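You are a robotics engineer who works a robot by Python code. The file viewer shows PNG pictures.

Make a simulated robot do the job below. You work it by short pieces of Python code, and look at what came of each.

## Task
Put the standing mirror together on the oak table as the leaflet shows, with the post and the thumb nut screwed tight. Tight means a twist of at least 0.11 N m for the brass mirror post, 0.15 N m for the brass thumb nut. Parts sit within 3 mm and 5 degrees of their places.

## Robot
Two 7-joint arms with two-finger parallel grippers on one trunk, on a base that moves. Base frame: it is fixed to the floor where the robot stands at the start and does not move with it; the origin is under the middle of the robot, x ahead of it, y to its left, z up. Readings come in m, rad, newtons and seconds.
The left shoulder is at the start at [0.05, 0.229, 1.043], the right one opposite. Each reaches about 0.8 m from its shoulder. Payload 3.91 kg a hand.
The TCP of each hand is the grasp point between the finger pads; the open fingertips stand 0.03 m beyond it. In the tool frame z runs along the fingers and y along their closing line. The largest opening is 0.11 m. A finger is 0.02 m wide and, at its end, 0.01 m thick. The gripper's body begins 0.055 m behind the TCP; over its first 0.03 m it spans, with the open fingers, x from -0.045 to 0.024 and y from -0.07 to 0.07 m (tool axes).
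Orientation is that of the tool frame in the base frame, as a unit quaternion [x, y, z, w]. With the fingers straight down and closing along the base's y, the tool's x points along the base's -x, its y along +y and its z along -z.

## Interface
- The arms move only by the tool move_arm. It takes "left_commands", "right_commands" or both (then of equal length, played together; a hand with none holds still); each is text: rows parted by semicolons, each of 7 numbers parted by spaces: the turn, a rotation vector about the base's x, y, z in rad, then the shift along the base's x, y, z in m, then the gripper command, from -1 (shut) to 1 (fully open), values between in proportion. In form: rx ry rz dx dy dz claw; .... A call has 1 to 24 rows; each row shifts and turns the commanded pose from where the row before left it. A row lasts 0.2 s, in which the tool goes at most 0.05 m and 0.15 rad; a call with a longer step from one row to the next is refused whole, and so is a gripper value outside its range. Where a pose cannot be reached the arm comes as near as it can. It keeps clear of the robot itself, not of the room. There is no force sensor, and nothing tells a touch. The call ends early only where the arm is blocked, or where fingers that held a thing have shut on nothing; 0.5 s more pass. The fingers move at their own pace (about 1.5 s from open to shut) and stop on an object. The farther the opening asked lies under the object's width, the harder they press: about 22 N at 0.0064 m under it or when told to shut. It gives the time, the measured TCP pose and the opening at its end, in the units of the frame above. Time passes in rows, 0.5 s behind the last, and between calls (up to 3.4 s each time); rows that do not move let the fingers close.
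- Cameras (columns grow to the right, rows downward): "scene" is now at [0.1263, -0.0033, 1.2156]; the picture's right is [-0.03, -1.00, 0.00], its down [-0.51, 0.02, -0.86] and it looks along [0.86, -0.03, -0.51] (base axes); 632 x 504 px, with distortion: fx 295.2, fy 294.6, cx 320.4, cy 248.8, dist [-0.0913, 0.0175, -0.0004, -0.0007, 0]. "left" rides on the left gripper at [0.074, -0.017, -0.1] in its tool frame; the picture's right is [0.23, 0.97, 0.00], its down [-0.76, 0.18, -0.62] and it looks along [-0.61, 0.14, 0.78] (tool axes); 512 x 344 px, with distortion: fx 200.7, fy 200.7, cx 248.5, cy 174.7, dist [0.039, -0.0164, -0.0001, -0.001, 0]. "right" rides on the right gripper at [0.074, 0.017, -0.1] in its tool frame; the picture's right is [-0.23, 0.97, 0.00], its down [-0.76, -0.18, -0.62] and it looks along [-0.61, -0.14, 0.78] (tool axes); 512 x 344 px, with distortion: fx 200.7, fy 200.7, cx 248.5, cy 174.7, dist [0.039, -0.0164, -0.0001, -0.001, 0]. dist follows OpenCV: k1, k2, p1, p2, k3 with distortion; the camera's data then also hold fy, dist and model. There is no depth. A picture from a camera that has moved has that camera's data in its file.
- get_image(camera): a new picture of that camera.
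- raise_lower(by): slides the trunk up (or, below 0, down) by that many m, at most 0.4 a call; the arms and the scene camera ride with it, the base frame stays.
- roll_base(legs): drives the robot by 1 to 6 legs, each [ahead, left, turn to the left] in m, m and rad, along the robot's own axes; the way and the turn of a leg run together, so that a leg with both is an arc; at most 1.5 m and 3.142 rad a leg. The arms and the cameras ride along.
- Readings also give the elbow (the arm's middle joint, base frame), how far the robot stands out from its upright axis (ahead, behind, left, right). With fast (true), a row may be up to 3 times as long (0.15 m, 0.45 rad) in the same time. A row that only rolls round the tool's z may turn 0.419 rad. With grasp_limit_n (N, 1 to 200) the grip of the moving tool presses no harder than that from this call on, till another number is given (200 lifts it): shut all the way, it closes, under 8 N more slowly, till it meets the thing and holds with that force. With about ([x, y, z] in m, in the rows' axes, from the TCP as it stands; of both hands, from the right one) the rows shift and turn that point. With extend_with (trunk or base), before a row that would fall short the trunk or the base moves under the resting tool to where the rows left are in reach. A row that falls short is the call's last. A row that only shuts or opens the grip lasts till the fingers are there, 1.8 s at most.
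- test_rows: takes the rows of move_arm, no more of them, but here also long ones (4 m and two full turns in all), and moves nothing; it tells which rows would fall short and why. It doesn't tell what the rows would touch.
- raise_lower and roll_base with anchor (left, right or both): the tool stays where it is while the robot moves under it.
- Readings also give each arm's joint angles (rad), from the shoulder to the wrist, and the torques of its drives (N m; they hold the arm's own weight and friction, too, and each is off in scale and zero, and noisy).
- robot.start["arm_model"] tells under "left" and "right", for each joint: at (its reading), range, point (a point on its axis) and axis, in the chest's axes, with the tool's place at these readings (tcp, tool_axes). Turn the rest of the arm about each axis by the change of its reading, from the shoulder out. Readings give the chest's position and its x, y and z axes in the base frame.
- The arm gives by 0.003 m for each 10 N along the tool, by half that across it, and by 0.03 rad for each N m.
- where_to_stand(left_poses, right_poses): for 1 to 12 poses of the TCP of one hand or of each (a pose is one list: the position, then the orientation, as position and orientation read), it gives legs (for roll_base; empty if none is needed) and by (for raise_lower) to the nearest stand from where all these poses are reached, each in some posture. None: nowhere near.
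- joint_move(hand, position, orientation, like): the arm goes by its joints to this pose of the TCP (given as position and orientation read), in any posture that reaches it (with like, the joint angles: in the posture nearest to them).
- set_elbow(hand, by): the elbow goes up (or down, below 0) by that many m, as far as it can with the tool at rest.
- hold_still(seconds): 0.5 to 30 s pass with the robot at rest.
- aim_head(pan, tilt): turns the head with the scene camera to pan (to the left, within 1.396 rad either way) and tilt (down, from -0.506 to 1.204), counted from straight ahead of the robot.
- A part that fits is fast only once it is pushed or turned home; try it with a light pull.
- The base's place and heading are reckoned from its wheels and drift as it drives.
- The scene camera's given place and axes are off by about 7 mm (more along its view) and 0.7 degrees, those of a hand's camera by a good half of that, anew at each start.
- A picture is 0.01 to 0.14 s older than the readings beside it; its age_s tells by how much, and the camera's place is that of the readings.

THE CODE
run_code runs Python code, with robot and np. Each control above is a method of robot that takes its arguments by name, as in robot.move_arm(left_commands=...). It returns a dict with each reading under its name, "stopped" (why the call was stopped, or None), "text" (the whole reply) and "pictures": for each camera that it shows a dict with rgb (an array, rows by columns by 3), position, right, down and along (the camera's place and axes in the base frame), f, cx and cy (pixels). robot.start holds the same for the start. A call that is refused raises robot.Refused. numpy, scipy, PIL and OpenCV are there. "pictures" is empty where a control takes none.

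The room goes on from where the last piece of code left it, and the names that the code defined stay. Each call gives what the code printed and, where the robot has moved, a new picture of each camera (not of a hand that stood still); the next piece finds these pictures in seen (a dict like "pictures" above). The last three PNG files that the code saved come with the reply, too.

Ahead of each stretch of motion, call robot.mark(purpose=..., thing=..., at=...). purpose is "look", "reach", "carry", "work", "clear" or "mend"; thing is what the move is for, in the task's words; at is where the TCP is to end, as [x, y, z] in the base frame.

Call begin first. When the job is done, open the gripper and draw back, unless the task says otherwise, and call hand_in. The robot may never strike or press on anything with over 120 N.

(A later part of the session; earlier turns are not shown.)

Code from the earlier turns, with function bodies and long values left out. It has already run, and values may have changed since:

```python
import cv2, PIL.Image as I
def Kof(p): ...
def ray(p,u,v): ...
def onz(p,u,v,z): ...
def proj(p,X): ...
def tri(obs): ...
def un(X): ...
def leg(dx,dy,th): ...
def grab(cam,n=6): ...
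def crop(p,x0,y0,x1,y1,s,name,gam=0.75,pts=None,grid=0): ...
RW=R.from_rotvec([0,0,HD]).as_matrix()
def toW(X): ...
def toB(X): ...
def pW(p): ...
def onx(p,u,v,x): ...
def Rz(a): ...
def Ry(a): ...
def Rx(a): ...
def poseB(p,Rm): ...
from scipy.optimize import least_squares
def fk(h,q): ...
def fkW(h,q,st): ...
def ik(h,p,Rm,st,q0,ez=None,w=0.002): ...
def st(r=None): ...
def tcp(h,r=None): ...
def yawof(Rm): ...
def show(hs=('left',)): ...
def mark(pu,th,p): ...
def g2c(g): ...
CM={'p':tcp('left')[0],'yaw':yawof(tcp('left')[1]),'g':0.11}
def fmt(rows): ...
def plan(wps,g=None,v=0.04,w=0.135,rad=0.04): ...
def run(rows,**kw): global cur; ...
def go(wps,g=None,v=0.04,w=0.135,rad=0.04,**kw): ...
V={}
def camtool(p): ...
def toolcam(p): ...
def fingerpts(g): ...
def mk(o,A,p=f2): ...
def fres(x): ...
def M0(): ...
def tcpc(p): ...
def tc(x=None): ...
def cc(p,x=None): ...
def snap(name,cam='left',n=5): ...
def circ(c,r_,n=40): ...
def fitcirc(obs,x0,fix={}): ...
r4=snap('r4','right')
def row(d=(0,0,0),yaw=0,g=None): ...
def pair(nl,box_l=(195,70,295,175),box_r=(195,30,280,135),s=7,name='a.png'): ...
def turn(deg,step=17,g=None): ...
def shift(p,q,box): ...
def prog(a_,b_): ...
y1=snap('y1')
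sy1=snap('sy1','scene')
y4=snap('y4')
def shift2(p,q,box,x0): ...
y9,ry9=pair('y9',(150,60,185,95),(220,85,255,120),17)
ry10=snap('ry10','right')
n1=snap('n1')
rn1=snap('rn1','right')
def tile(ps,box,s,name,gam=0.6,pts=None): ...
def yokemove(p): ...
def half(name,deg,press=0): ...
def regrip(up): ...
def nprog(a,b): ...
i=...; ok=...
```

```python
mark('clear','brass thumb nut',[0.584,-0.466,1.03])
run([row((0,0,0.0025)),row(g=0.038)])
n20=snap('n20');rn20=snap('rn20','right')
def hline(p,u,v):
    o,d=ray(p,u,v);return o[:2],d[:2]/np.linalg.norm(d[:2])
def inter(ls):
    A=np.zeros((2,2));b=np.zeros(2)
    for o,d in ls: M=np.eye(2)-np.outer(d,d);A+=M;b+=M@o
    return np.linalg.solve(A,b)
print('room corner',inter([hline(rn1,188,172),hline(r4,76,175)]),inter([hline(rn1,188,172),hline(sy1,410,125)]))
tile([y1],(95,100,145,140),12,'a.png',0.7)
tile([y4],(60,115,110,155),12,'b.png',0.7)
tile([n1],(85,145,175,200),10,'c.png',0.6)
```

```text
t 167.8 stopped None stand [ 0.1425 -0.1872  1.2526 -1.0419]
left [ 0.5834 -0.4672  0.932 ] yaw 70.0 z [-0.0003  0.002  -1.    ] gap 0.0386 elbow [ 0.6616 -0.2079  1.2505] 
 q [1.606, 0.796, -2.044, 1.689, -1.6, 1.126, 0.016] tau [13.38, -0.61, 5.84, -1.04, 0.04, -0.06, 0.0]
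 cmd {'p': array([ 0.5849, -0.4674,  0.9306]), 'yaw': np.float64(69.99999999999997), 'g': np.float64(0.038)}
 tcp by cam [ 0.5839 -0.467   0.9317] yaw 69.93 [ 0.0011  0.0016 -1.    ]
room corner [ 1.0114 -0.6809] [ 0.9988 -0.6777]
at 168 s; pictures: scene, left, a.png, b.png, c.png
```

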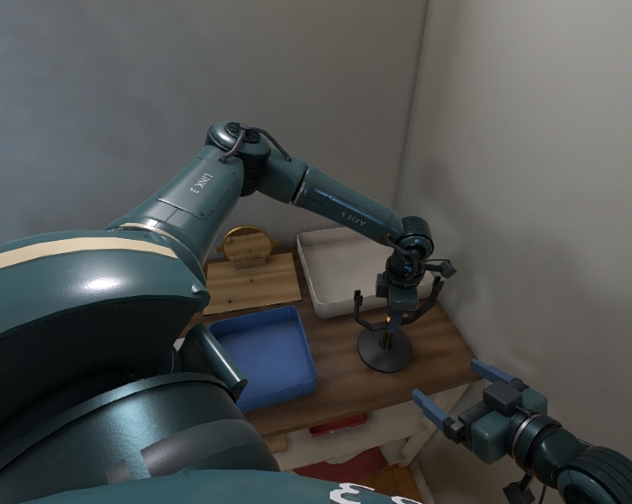

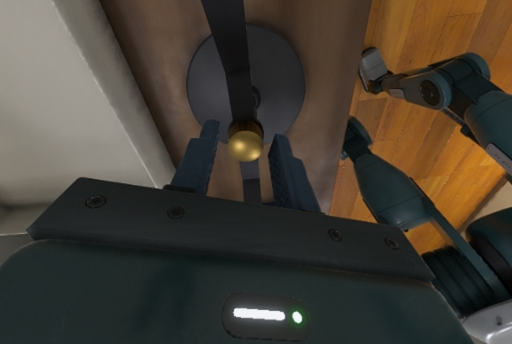

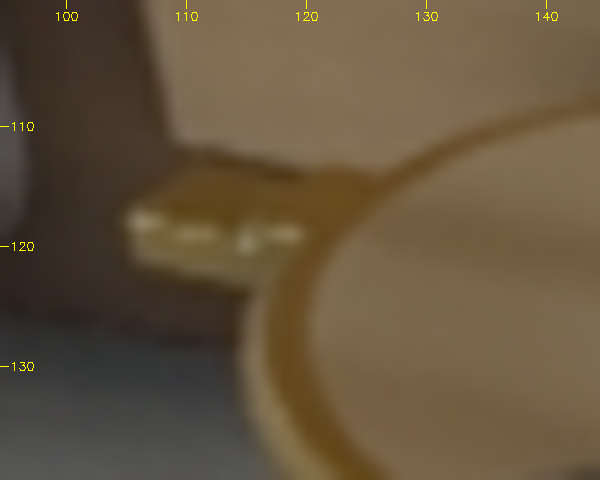

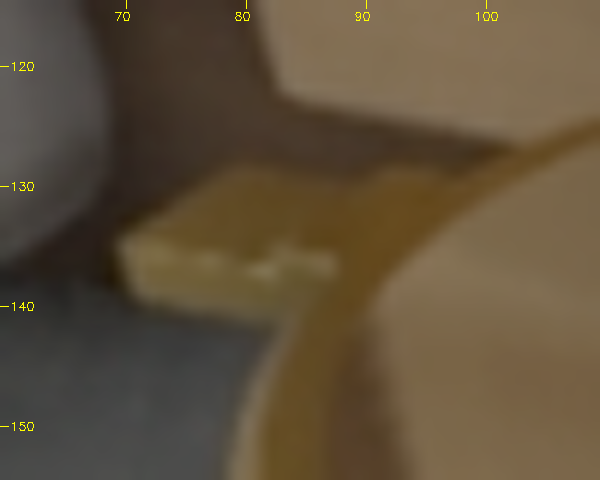

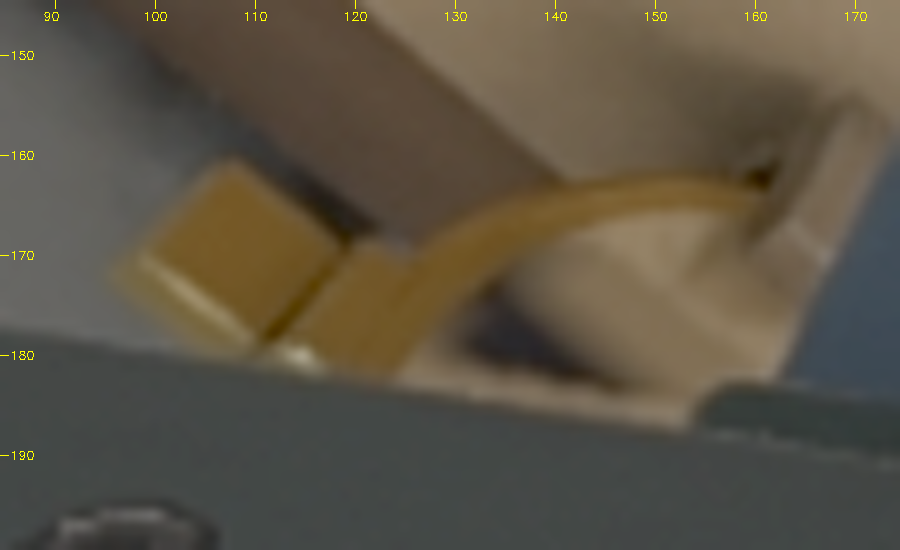

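```python
a,b,c=cc(y1),cc(y4),cc(n1)
for n,u1,u2,u3 in [('front top',(105,117.3),(69.3,134.6),(110.5,179.5)),('front bottom',(110.5,112.7),(78.5,128.3),(119.5,168.5)),('back top',(105.5,121.5),(70.7,139.5),(98,170.3))]:
    print(n,tri([(a,*u1),(b,*u2),(c,*u3)]))
mark('reach','mirror',[0.941,-0.180,0.95])
go([[0.5849,-0.4674,1.07,72],[0.80,-0.27,1.08,85],[0.925,-0.181,1.02,89]],g=0.035,rad=0.05,v=0.035)
m1=snap('m1');rm1=snap('rm1','right');sm1=snap('sm1','scene')
crop(m1,170,0,320,200,5,'a.png',0.7,grid=10)
crop(sm1,195,110,310,300,5,'b.png',0.7,grid=10)
crop(rm1,160,20,340,220,5,'c.png',0.7,grid=10)
```

```text
front top (array([ 0.9287, -0.2589,  0.8961]), [0.0019064603026929965, 0.0007548067092939994, 0.0023717538666870263])
front bottom (array([ 0.9286, -0.2594,  0.8813]), [0.0023158606695793432, 0.0013821479162410453, 0.0032984369714096555])
back top (array([ 0.9429, -0.2686,  0.8838]), [0.0007470919020163446, 0.0014649302427816129, 0.002138856944013159])
t 172.1 stopped None stand [ 0.1424 -0.1872  1.2525 -1.0418]
left [ 0.9237 -0.1815  1.0219] yaw 88.7 z [ 0.0019  0.0006 -1.    ] gap 0.0347 elbow [ 0.666  -0.0353  1.2627] 
 q [1.812, 1.356, -2.079, 0.922, -1.361, 1.388, -1.014] tau [8.92, -3.15, 4.86, -1.56, -0.06, -0.09, 0.03]
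 cmd {'p': array([ 0.925, -0.181,  1.02 ]), 'yaw': np.float64(89.0), 'g': np.float64(0.035)}
 tcp by cam [ 0.925  -0.1792  1.023 ] yaw 88.92 [-0.0012  0.0006 -1.    ]
at 172 s; pictures: scene, left, a.png, b.png, c.png
```

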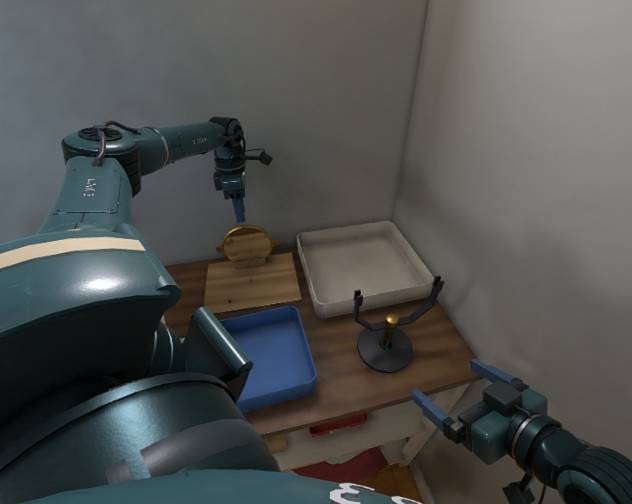

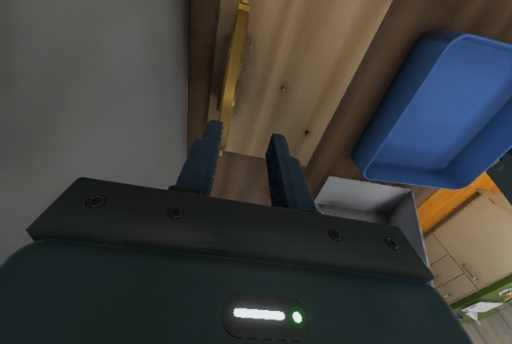

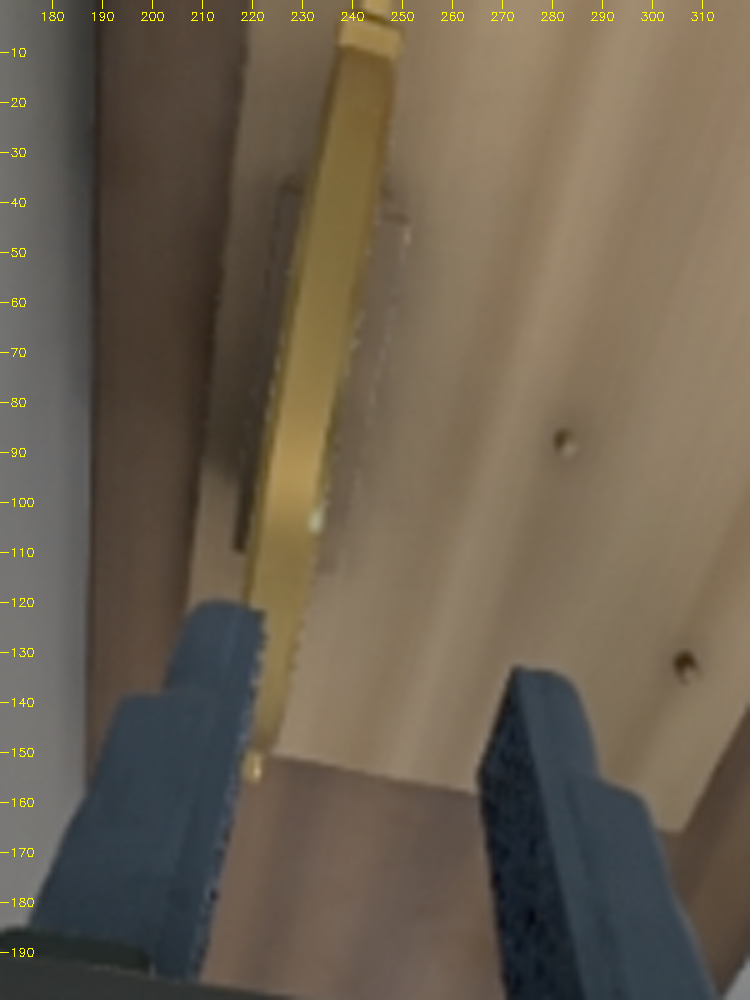

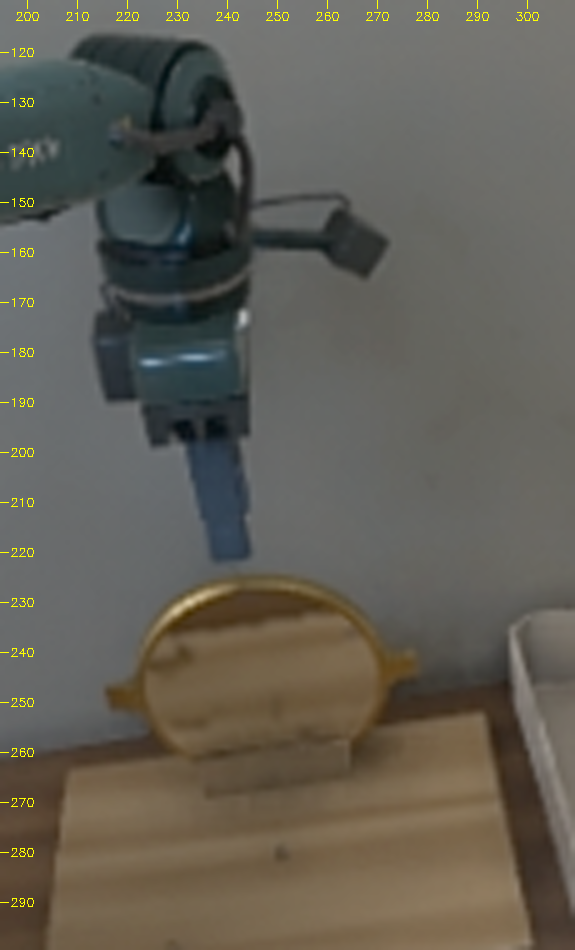

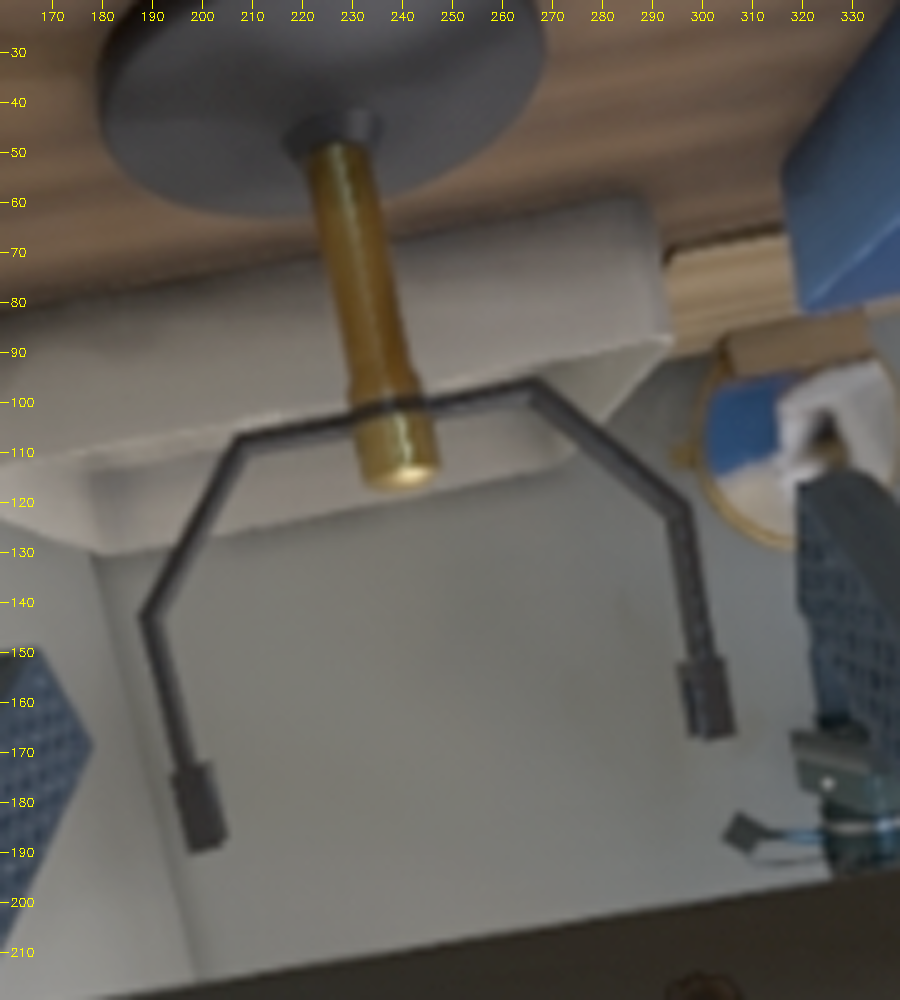

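```python
c=cc(m1)
print(c['position'],onz(c,243.5,7.7,0.888),onz(c,220.3,152.5,0.888),onz(c,226.2,109,0.952),onz(c,219.5,108,0.952),onz(c,233,110,0.952),'wall',onz(c,189,10,0.798),onz(c,187,140,0.798))
a=cc(y1)
for x in (0.939,0.941):
    print(onx(a,105,117.3,x-.0015-.0035),onx(a,110.5,112.7,x-.0015-.0035),onx(a,105.5,121.5,x-.0015+.0035),onx(a,237.2,146,x+.0015-.0035),onx(a,237.3,140.2,x+.0015-.0035),onx(a,236.6,149,x+.0015+.0035))
    P_=np.array([onx(a,*uv,x-0.004) for uv in [(120,128),(130,141.5),(150,151),(170,154.7),(180,154.7),(135,112.5),(152,107.5),(222.7,137),(218,146),(220,128)]])[:,1:]
    s=least_squares(lambda k:np.linalg.norm(P_-k[:2],axis=1)-k[2],[-.18,.88,.07]);print(s.x,s.fun)
crop(m1,225,0,262,25,20,'a.png',0.8,grid=5)
```

```text
[ 0.9388 -0.251   1.1247] [ 0.9418 -0.2512  0.888 ] [ 0.9438 -0.0945  0.888 ] [ 0.9428 -0.1824  0.952 ] [ 0.9486 -0.1821  0.952 ] [ 0.9369 -0.1828  0.952 ] wall [ 1.0085 -0.2347  0.798 ] [ 1.0082 -0.0492  0.798 ]
[ 0.934  -0.2651  0.8894] [ 0.934  -0.2658  0.8745] [ 0.941  -0.2668  0.8878] [ 0.937  -0.0907  0.8951] [ 0.937  -0.0912  0.8787] [ 0.944  -0.0905  0.892 ]
[-0.1792  0.8789  0.0664] [-0.0001 -0.001  -0.0001  0.0005 -0.0002 -0.0008  0.0019 -0.0002  0.0022
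 -0.0022]
[ 0.936  -0.2673  0.886 ] [ 0.936  -0.268   0.8708] [ 0.943  -0.2689  0.8845] [ 0.939  -0.0905  0.8917] [ 0.939  -0.091   0.8751] [ 0.946  -0.0903  0.8887]
[-0.1802  0.8753  0.0674] [-0.0001 -0.0011 -0.0001  0.0005 -0.0002 -0.0008  0.0019 -0.0002  0.0022
 -0.0022]
at 172 s; pictures: a.png
```

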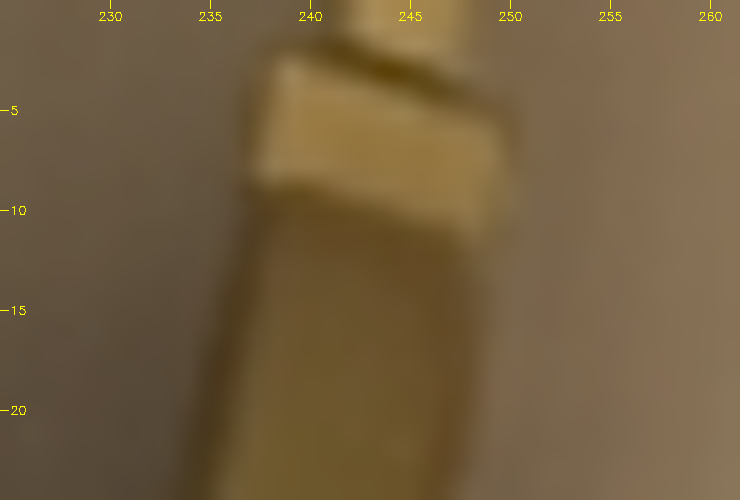

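```python
go([[0.9428,-0.1797,1.0,89.2],[0.9428,-0.1797,0.951,89.2]],v=0.02,rad=0.012)
m2=snap('m2');sm2=snap('sm2','scene')
crop(m2,190,0,300,205,5,'a.png',0.7,grid=10,pts=proj(tc(),[[0.072*np.sin(t),0,0.0755-0.072*np.cos(t)] for t in np.linspace(-0.5,1.5,20)]))
crop(sm2,205,200,295,290,9,'b.png',0.7,grid=10)
```

```text
t 173.8 stopped None stand [ 0.1424 -0.1872  1.2525 -1.0418]
left [ 0.9418 -0.1791  0.9524] yaw 88.7 z [ 0.0019  0.0006 -1.    ] gap 0.0347 elbow [ 0.6733 -0.0822  1.2366] 
 q [1.503, 1.208, -2.056, 0.651, -1.133, 1.229, -1.175] tau [10.16, 1.44, 2.98, -2.64, -0.07, -0.07, 0.05]
 cmd {'p': array([ 0.9428, -0.1797,  0.951 ]), 'yaw': np.float64(89.2), 'g': np.float64(0.035)}
 tcp by cam [ 0.9415 -0.1783  0.9518] yaw 88.89 [-0.0009 -0.001  -1.    ]
at 174 s; pictures: scene, left, a.png, b.png
```

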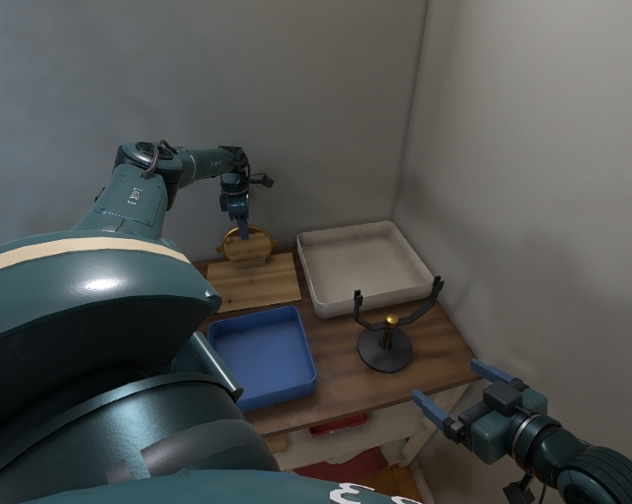

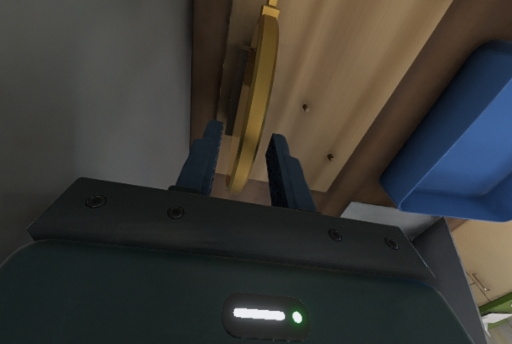

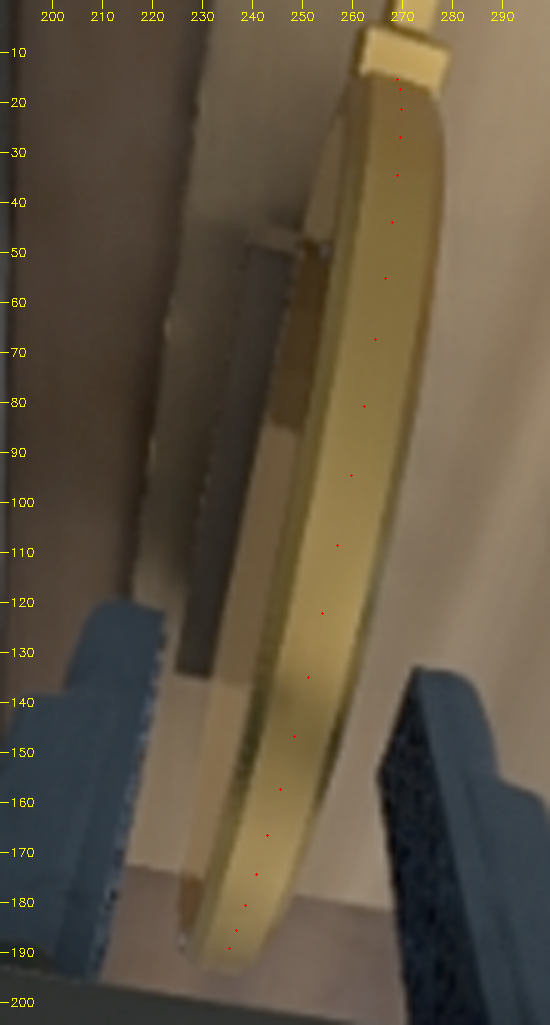

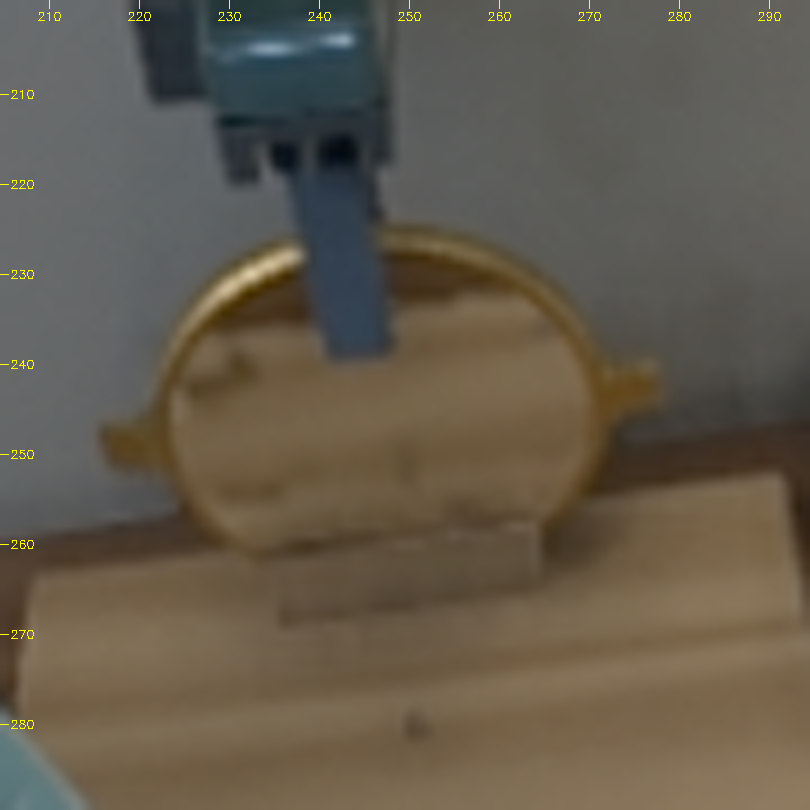

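```python
run([row(g=0)])
m3=snap('m3')
mark('carry','mirror',[0.583,-0.466,1.078])
go([[0.9428,-0.1797,0.99,89.2]],v=0.018)
m4=snap('m4');sm4=snap('sm4','scene')
tile([m2,m3,m4],(220,0,295,205),5,'a.png',0.7)
crop(sm4,205,190,295,280,7,'b.png',0.7,grid=10)
```

```text
t 174.5 stopped None stand [ 0.1425 -0.1872  1.2525 -1.0418]
left [ 0.9419 -0.1792  0.9524] yaw 88.7 z [ 0.0019  0.0006 -1.    ] gap 0.012 elbow [ 0.6733 -0.0822  1.2366] 
 q [1.503, 1.208, -2.056, 0.653, -1.134, 1.229, -1.175] tau [9.63, 1.13, 3.37, -2.94, 0.06, -0.01, 0.02]
 cmd {'p': array([ 0.9428, -0.1797,  0.951 ]), 'yaw': np.float64(89.2), 'g': np.float64(0.0)}
 tcp by cam [ 0.9414 -0.1784  0.9519] yaw 88.88 [-0.0007 -0.0012 -1.    ]
t 175.7 stopped None stand [ 0.1428 -0.1873  1.2525 -1.0418]
left [ 0.9416 -0.1787  0.9929] yaw 88.8 z [ 0.0019  0.0006 -1.    ] gap 0.012 elbow [ 0.669  -0.0652  1.2485] 
 q [1.639, 1.26, -2.051, 0.731, -1.241, 1.314, -1.126] tau [9.65, -1.74, 4.41, -3.0, 0.14, 0.04, -0.05]
 cmd {'p': array([ 0.9428, -0.1797,  0.99  ]), 'yaw': np.float64(89.2), 'g': np.float64(0.0)}
 tcp by cam [ 0.942  -0.1786  0.9911] yaw 88.92 [-0.0007  0.0011 -1.    ]
at 176 s; pictures: scene, left, a.png, b.png
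```

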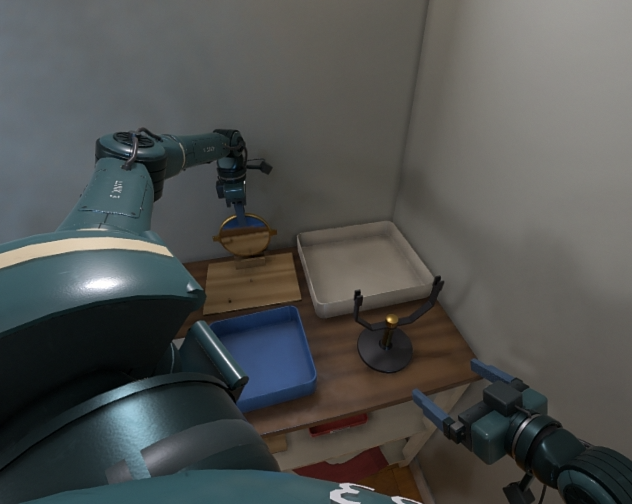

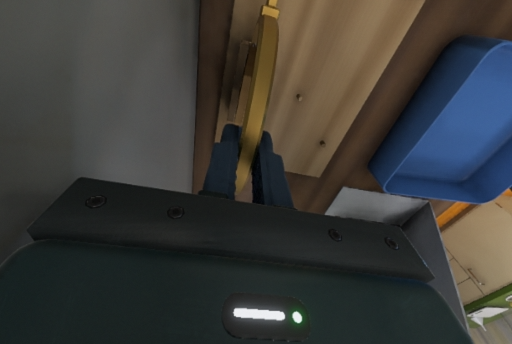

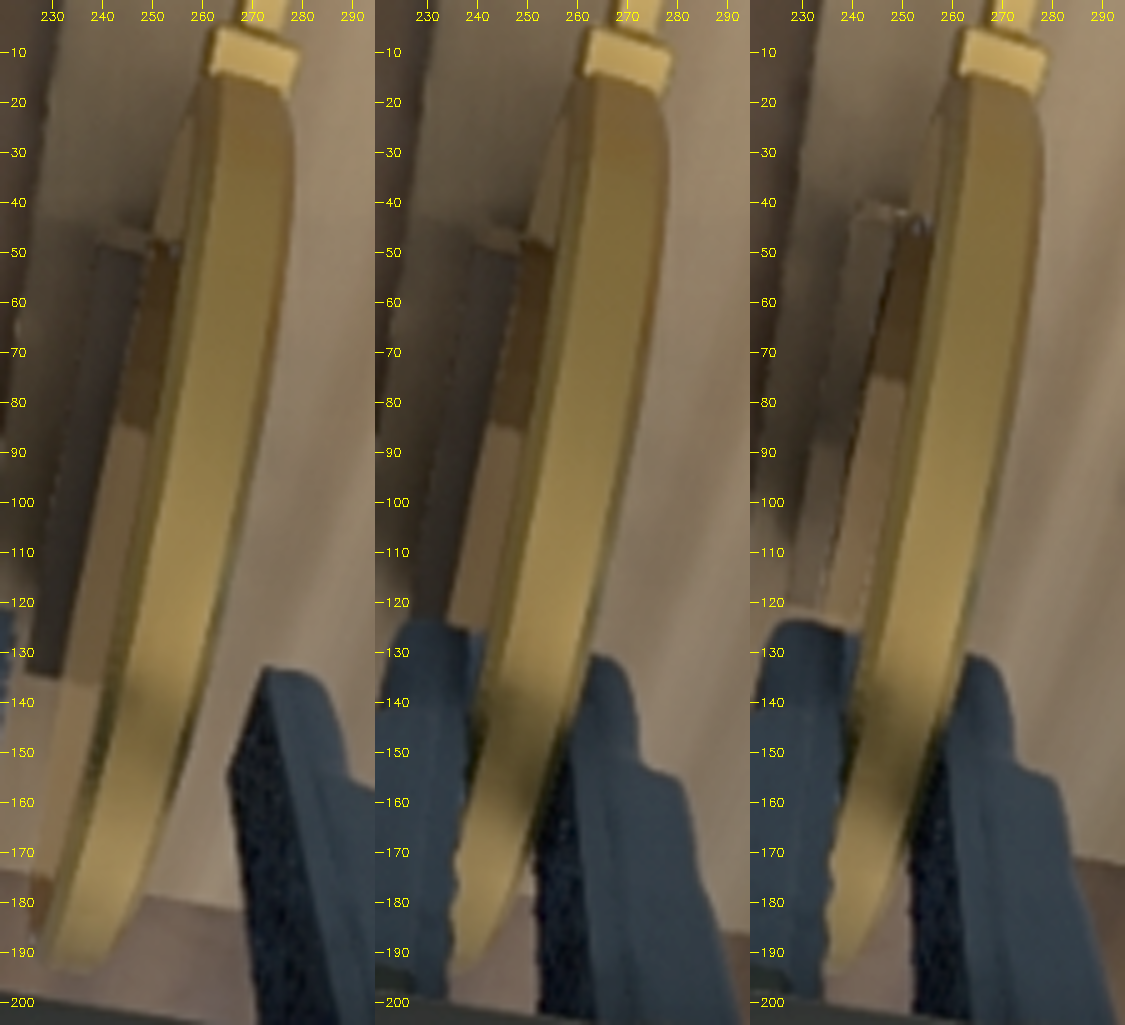

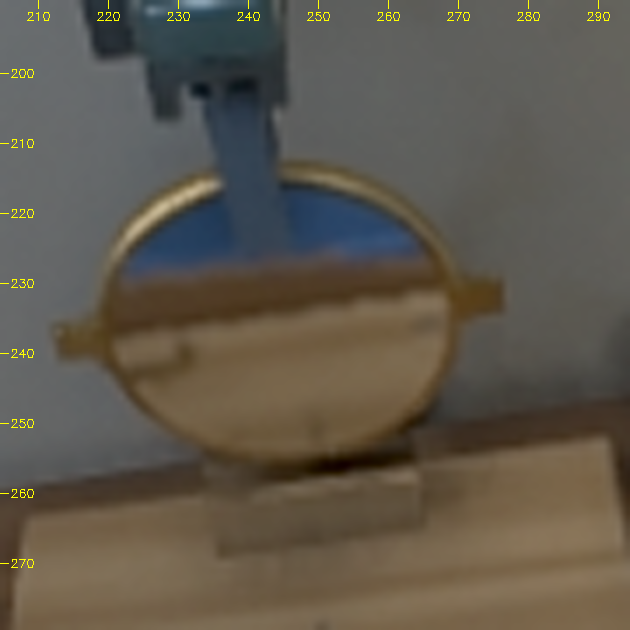

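```python
def yokepts(c,yaw):
    P_=[]
    for s in(-1,1):
        for x in(-.0075,.0075):
            for t in np.linspace(0,1,12):
                P_+= [[x,s*(0.014+0.03*t),0.004],[x,s*(0.044+0.037*t),0.004+0.044*t]]
        for x in(-.0088,.0088):
            for y in (0.0774,0.0878): P_.append([x,s*y,0.1205])
    return np.array(P_)@Rz(np.radians(yaw)).T+c
ps=[n20,V['n11'],V['n12']]
pts=[]
for p in ps:
    t,Rm=tcpc(p);c0=t+Rm[:,2]*0.04;pts.append(proj(cc(p),yokepts(np.array([c0[0],c0[1],0.8905]),-0.8)))
tile(ps[:2],(190,0,330,205),5,'a.png',0.5,pts)
tile([ry10,rm1],(180,140,320,200),5,'b.png',0.7)
print(shift2(ry9,rm1,(190,165,212,195),(0,0)),shift2(ry9,rm1,(222,60,250,98),(0,0)))
```

```text
[-0.41 -0.06] [-0.18  0.01]
at 176 s; pictures: a.png, b.png
```

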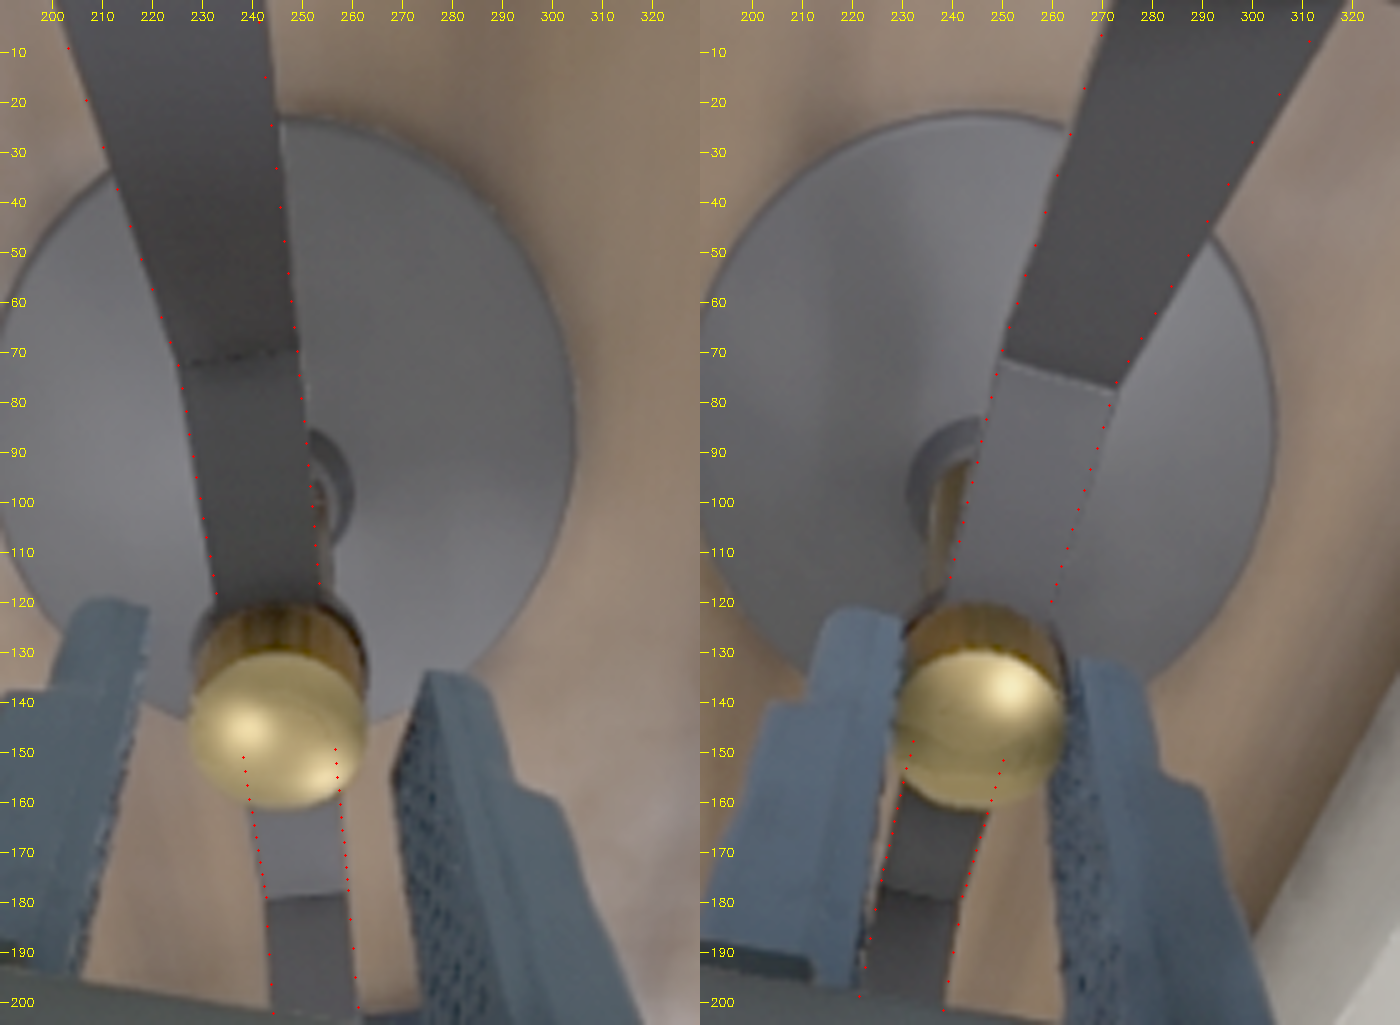

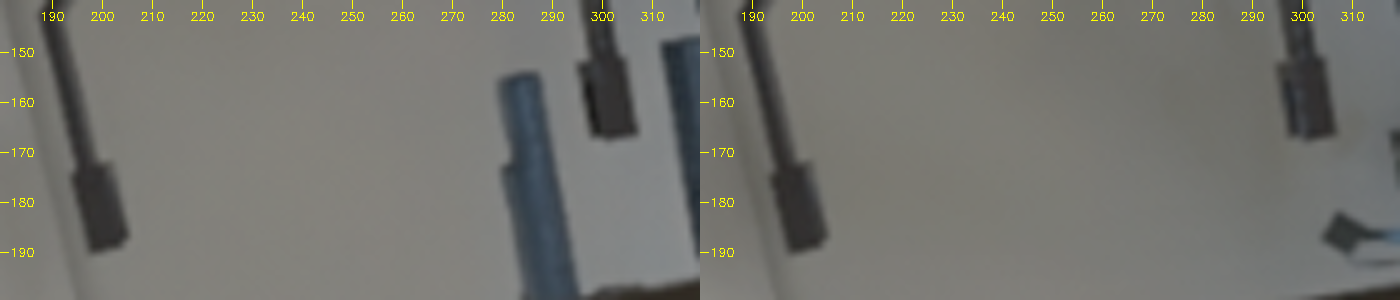

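```python
go([[0.90,-0.20,1.08,89.2],[0.62,-0.44,1.175,89.2],[0.5845,-0.467,1.17,89.2],[0.5845,-0.467,1.098,89.2]],v=0.035,rad=0.04)
m5=snap('m5');rm5=snap('rm5','right');sm5=snap('sm5','scene')
crop(m5,200,0,310,205,5,'a.png',0.6,grid=10)
crop(rm5,180,110,320,215,8,'b.png',0.7,grid=10)
crop(sm5,340,235,460,345,8,'c.png',0.7,grid=10)
```

```text
t 180.0 stopped None stand [ 0.142  -0.1867  1.2517 -1.0418]
left [ 0.5834 -0.4654  1.0987] yaw 88.7 z [ 0.0019  0.0006 -1.    ] gap 0.012 elbow [ 0.6608 -0.1795  1.3248] 
 q [1.944, 0.862, -1.95, 1.777, -1.353, 1.438, 0.305] tau [14.43, -1.46, 6.97, -2.08, 0.1, 0.08, 0.02]
 cmd {'p': array([ 0.5845, -0.467 ,  1.098 ]), 'yaw': np.float64(89.2), 'g': np.float64(0.0)}
 tcp by cam [ 0.5846 -0.4646  1.0994] yaw 88.86 [-0.0002  0.0013 -1.    ]
at 180 s; pictures: scene, left, a.png, b.png, c.png
```

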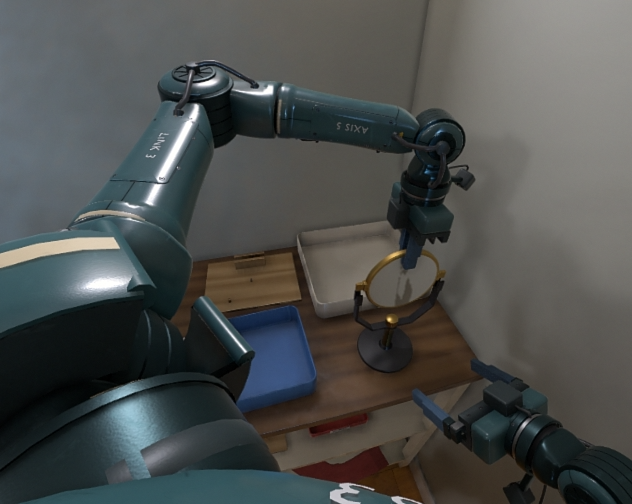

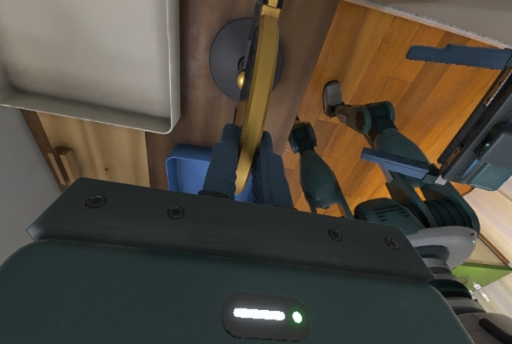

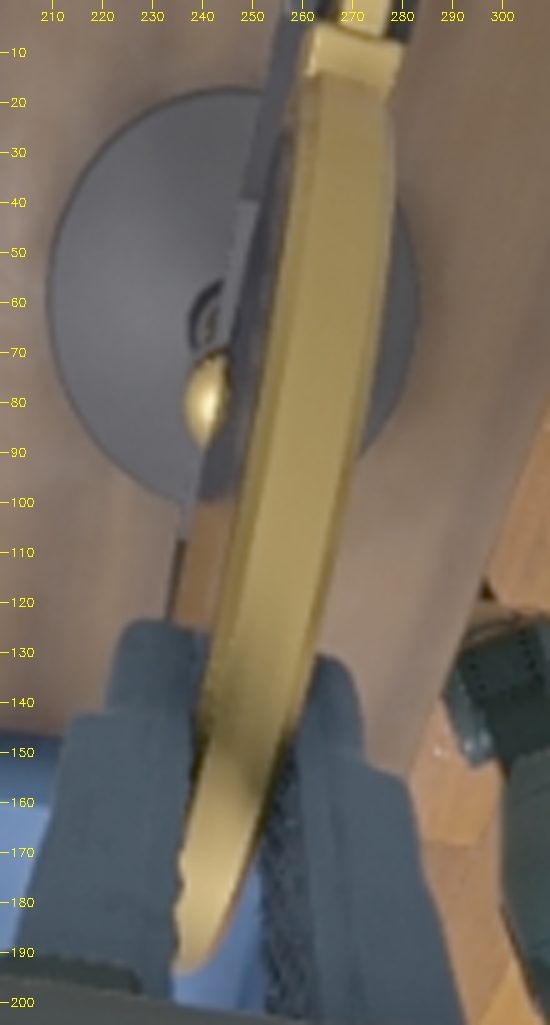

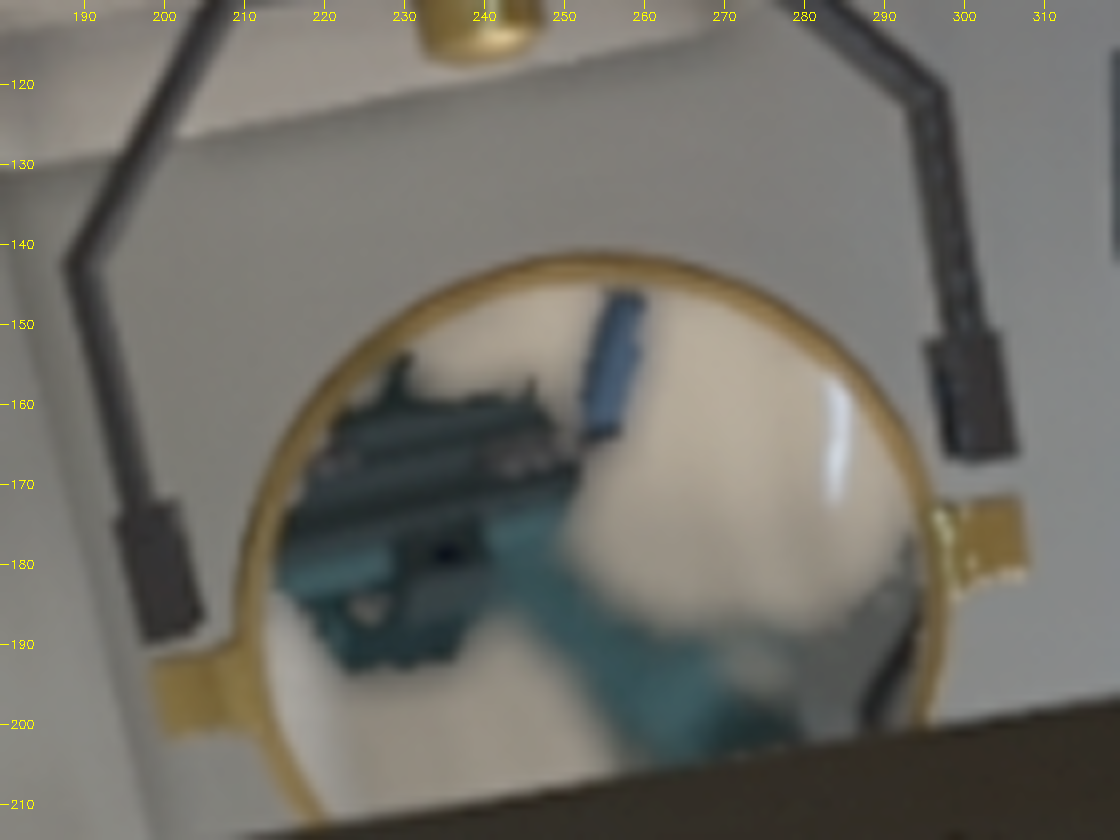

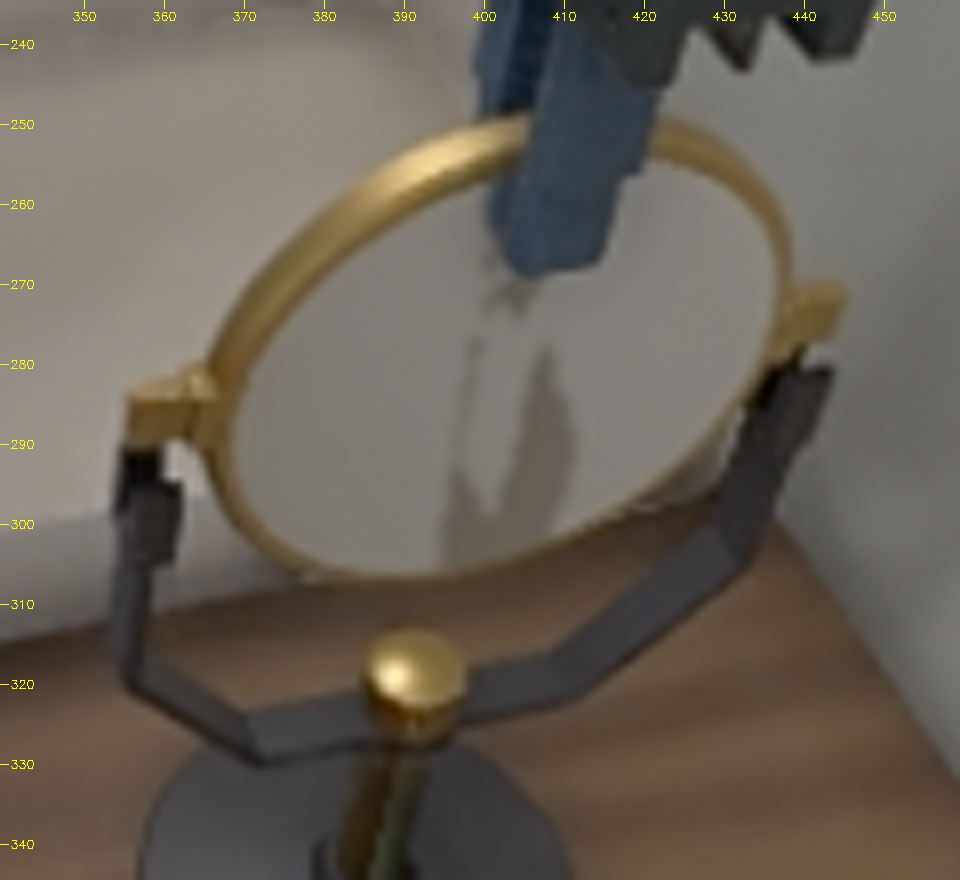

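```python
tile([m5],(248,0,292,26),22,'a.png',0.6)
crop(rm5,188,165,222,207,16,'/tmp/1.bmp',0.7,grid=5);crop(rm5,285,146,319,188,16,'/tmp/2.bmp',0.7,grid=5)
I.fromarray(np.concatenate([np.array(I.open('/tmp/%d.bmp'%i)) for i in(1,2)],1)).save('b.png')
def ony(p,u,v,dx):
    o,d=ray(p,u,v);n=Rz(np.radians(-1))[:,0];c=np.array([0.583,-0.475,0])+n*dx
    return o+d*((c-o)@n)/(d@n)
print('fork R',ony(rm5,197.3,190.2,-.0088),'tab R',ony(rm5,198,192.5,-.003),ony(rm5,200,202,-.003))
print('fork L',ony(rm5,306.8,166.4,-.0088),'tab L',ony(rm5,306.7,171.2,-.003),ony(rm5,308.3,181.5,-.003))
P_=np.array([ony(rm5,*uv,-.002) for uv in [(208.6,186),(216,161),(232,146.3),(254,140.7),(275,145.8),(291,160),(298,190),(216,208)]])[:,1:]
s=least_squares(lambda k:np.linalg.norm(P_-k[:2],axis=1)-k[2],[-.47,1.02,.07]);print(s.x,s.fun)
c=cc(m5);t,Rm=tcpc(m5)
print(fitcirc([(c,[(209,58),(283.5,62),(246,17.5),(220,89),(222,27),(274,88)])],[.58,-.46,.8076,.0636],{2:0.8076}),t+Rm[:,2]*.075)
```

```text
fork R [ 0.5727 -0.5618  1.0103] tab R [ 0.5785 -0.5629  1.015 ] [ 0.5785 -0.5633  1.0303]
fork L [ 0.5757 -0.3885  1.0098] tab L [ 0.5815 -0.388   1.0182] [ 0.5815 -0.3882  1.0352]
[-0.4749  1.0236  0.0711] [ 0.0007  0.0005  0.0001 -0.0004 -0.0004  0.      0.0005 -0.0009]
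(array([ 0.5843, -0.4643,  0.8076,  0.0638]), array([ 0.2,  0.1, -0.2, -0.2,  0.1, -0. , -0. ])) [ 0.5846 -0.4645  1.0244]
at 180 s; pictures: a.png, b.png
```

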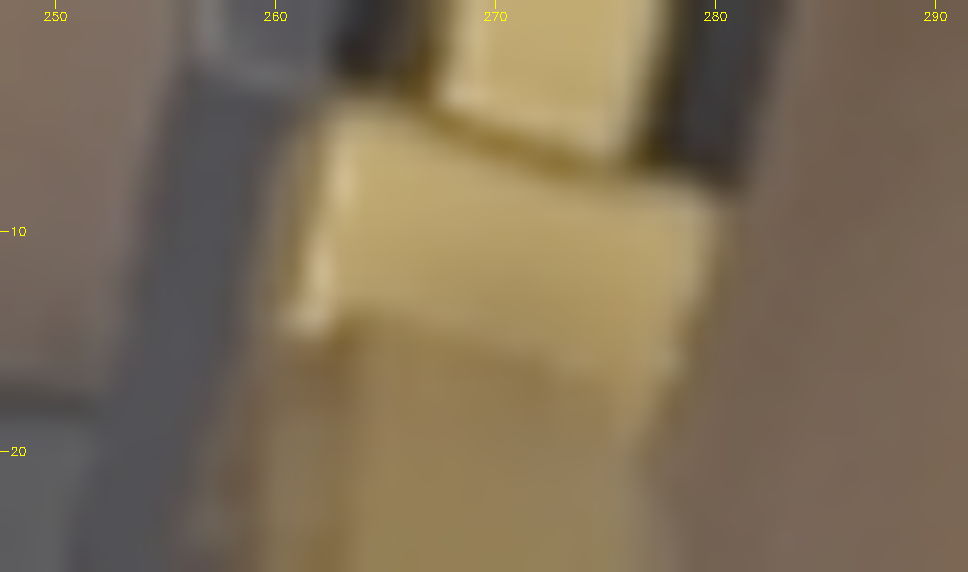

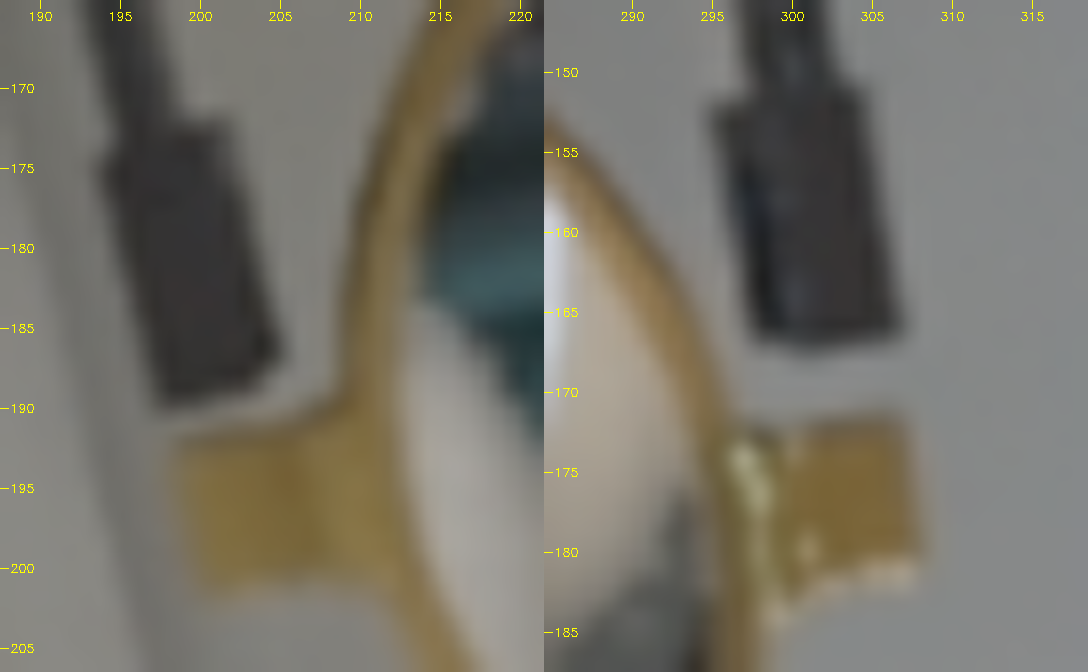

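```python
def rrow(d,rx): return [*(RW@np.array([rx,0,0])),*(RW@np.array(d,float)),-1]
run([rrow((0,0.0008,-0.002),-0.011),rrow((0,0.0008,-0.0025),-0.011)])
def mview(n):
    l=snap(n);r_=snap('r'+n,'right');s_=snap('s'+n,'scene')
    crop(r_,186,160,222,204,12,'/tmp/1.bmp',0.7,grid=5);crop(r_,283,140,319,184,12,'/tmp/2.bmp',0.7,grid=5);crop(l,248,0,292,44,12,'/tmp/3.bmp',0.6,grid=5)
    I.fromarray(np.concatenate([np.array(I.open('/tmp/%d.bmp'%i)) for i in(1,2,3)],1)).save('a.png')
    crop(s_,340,235,460,345,8,'c.png',0.7,grid=10)
    return l,r_,s_
m6,rm6,sm6=mview('m6')
```

```text
t 180.9 stopped None stand [ 0.1419 -0.1868  1.2517 -1.0418]
left [ 0.5839 -0.4648  1.0948] yaw 89.0 z [-0.0004 -0.019  -0.9998] gap 0.012 elbow [ 0.6641 -0.1755  1.3219] 
 q [1.939, 0.881, -1.95, 1.799, -1.37, 1.414, 0.314] tau [14.18, -1.71, 7.15, -1.82, 0.08, -0.13, 0.01]
 cmd {'p': array([ 0.5845, -0.4654,  1.0935]), 'yaw': np.float64(89.2), 'g': np.float64(0.0)}
 tcp by cam [ 0.5837 -0.4644  1.0951] yaw 88.96 [-0.0011 -0.0217 -0.9998]
at 181 s; pictures: scene, left, a.png, c.png
```

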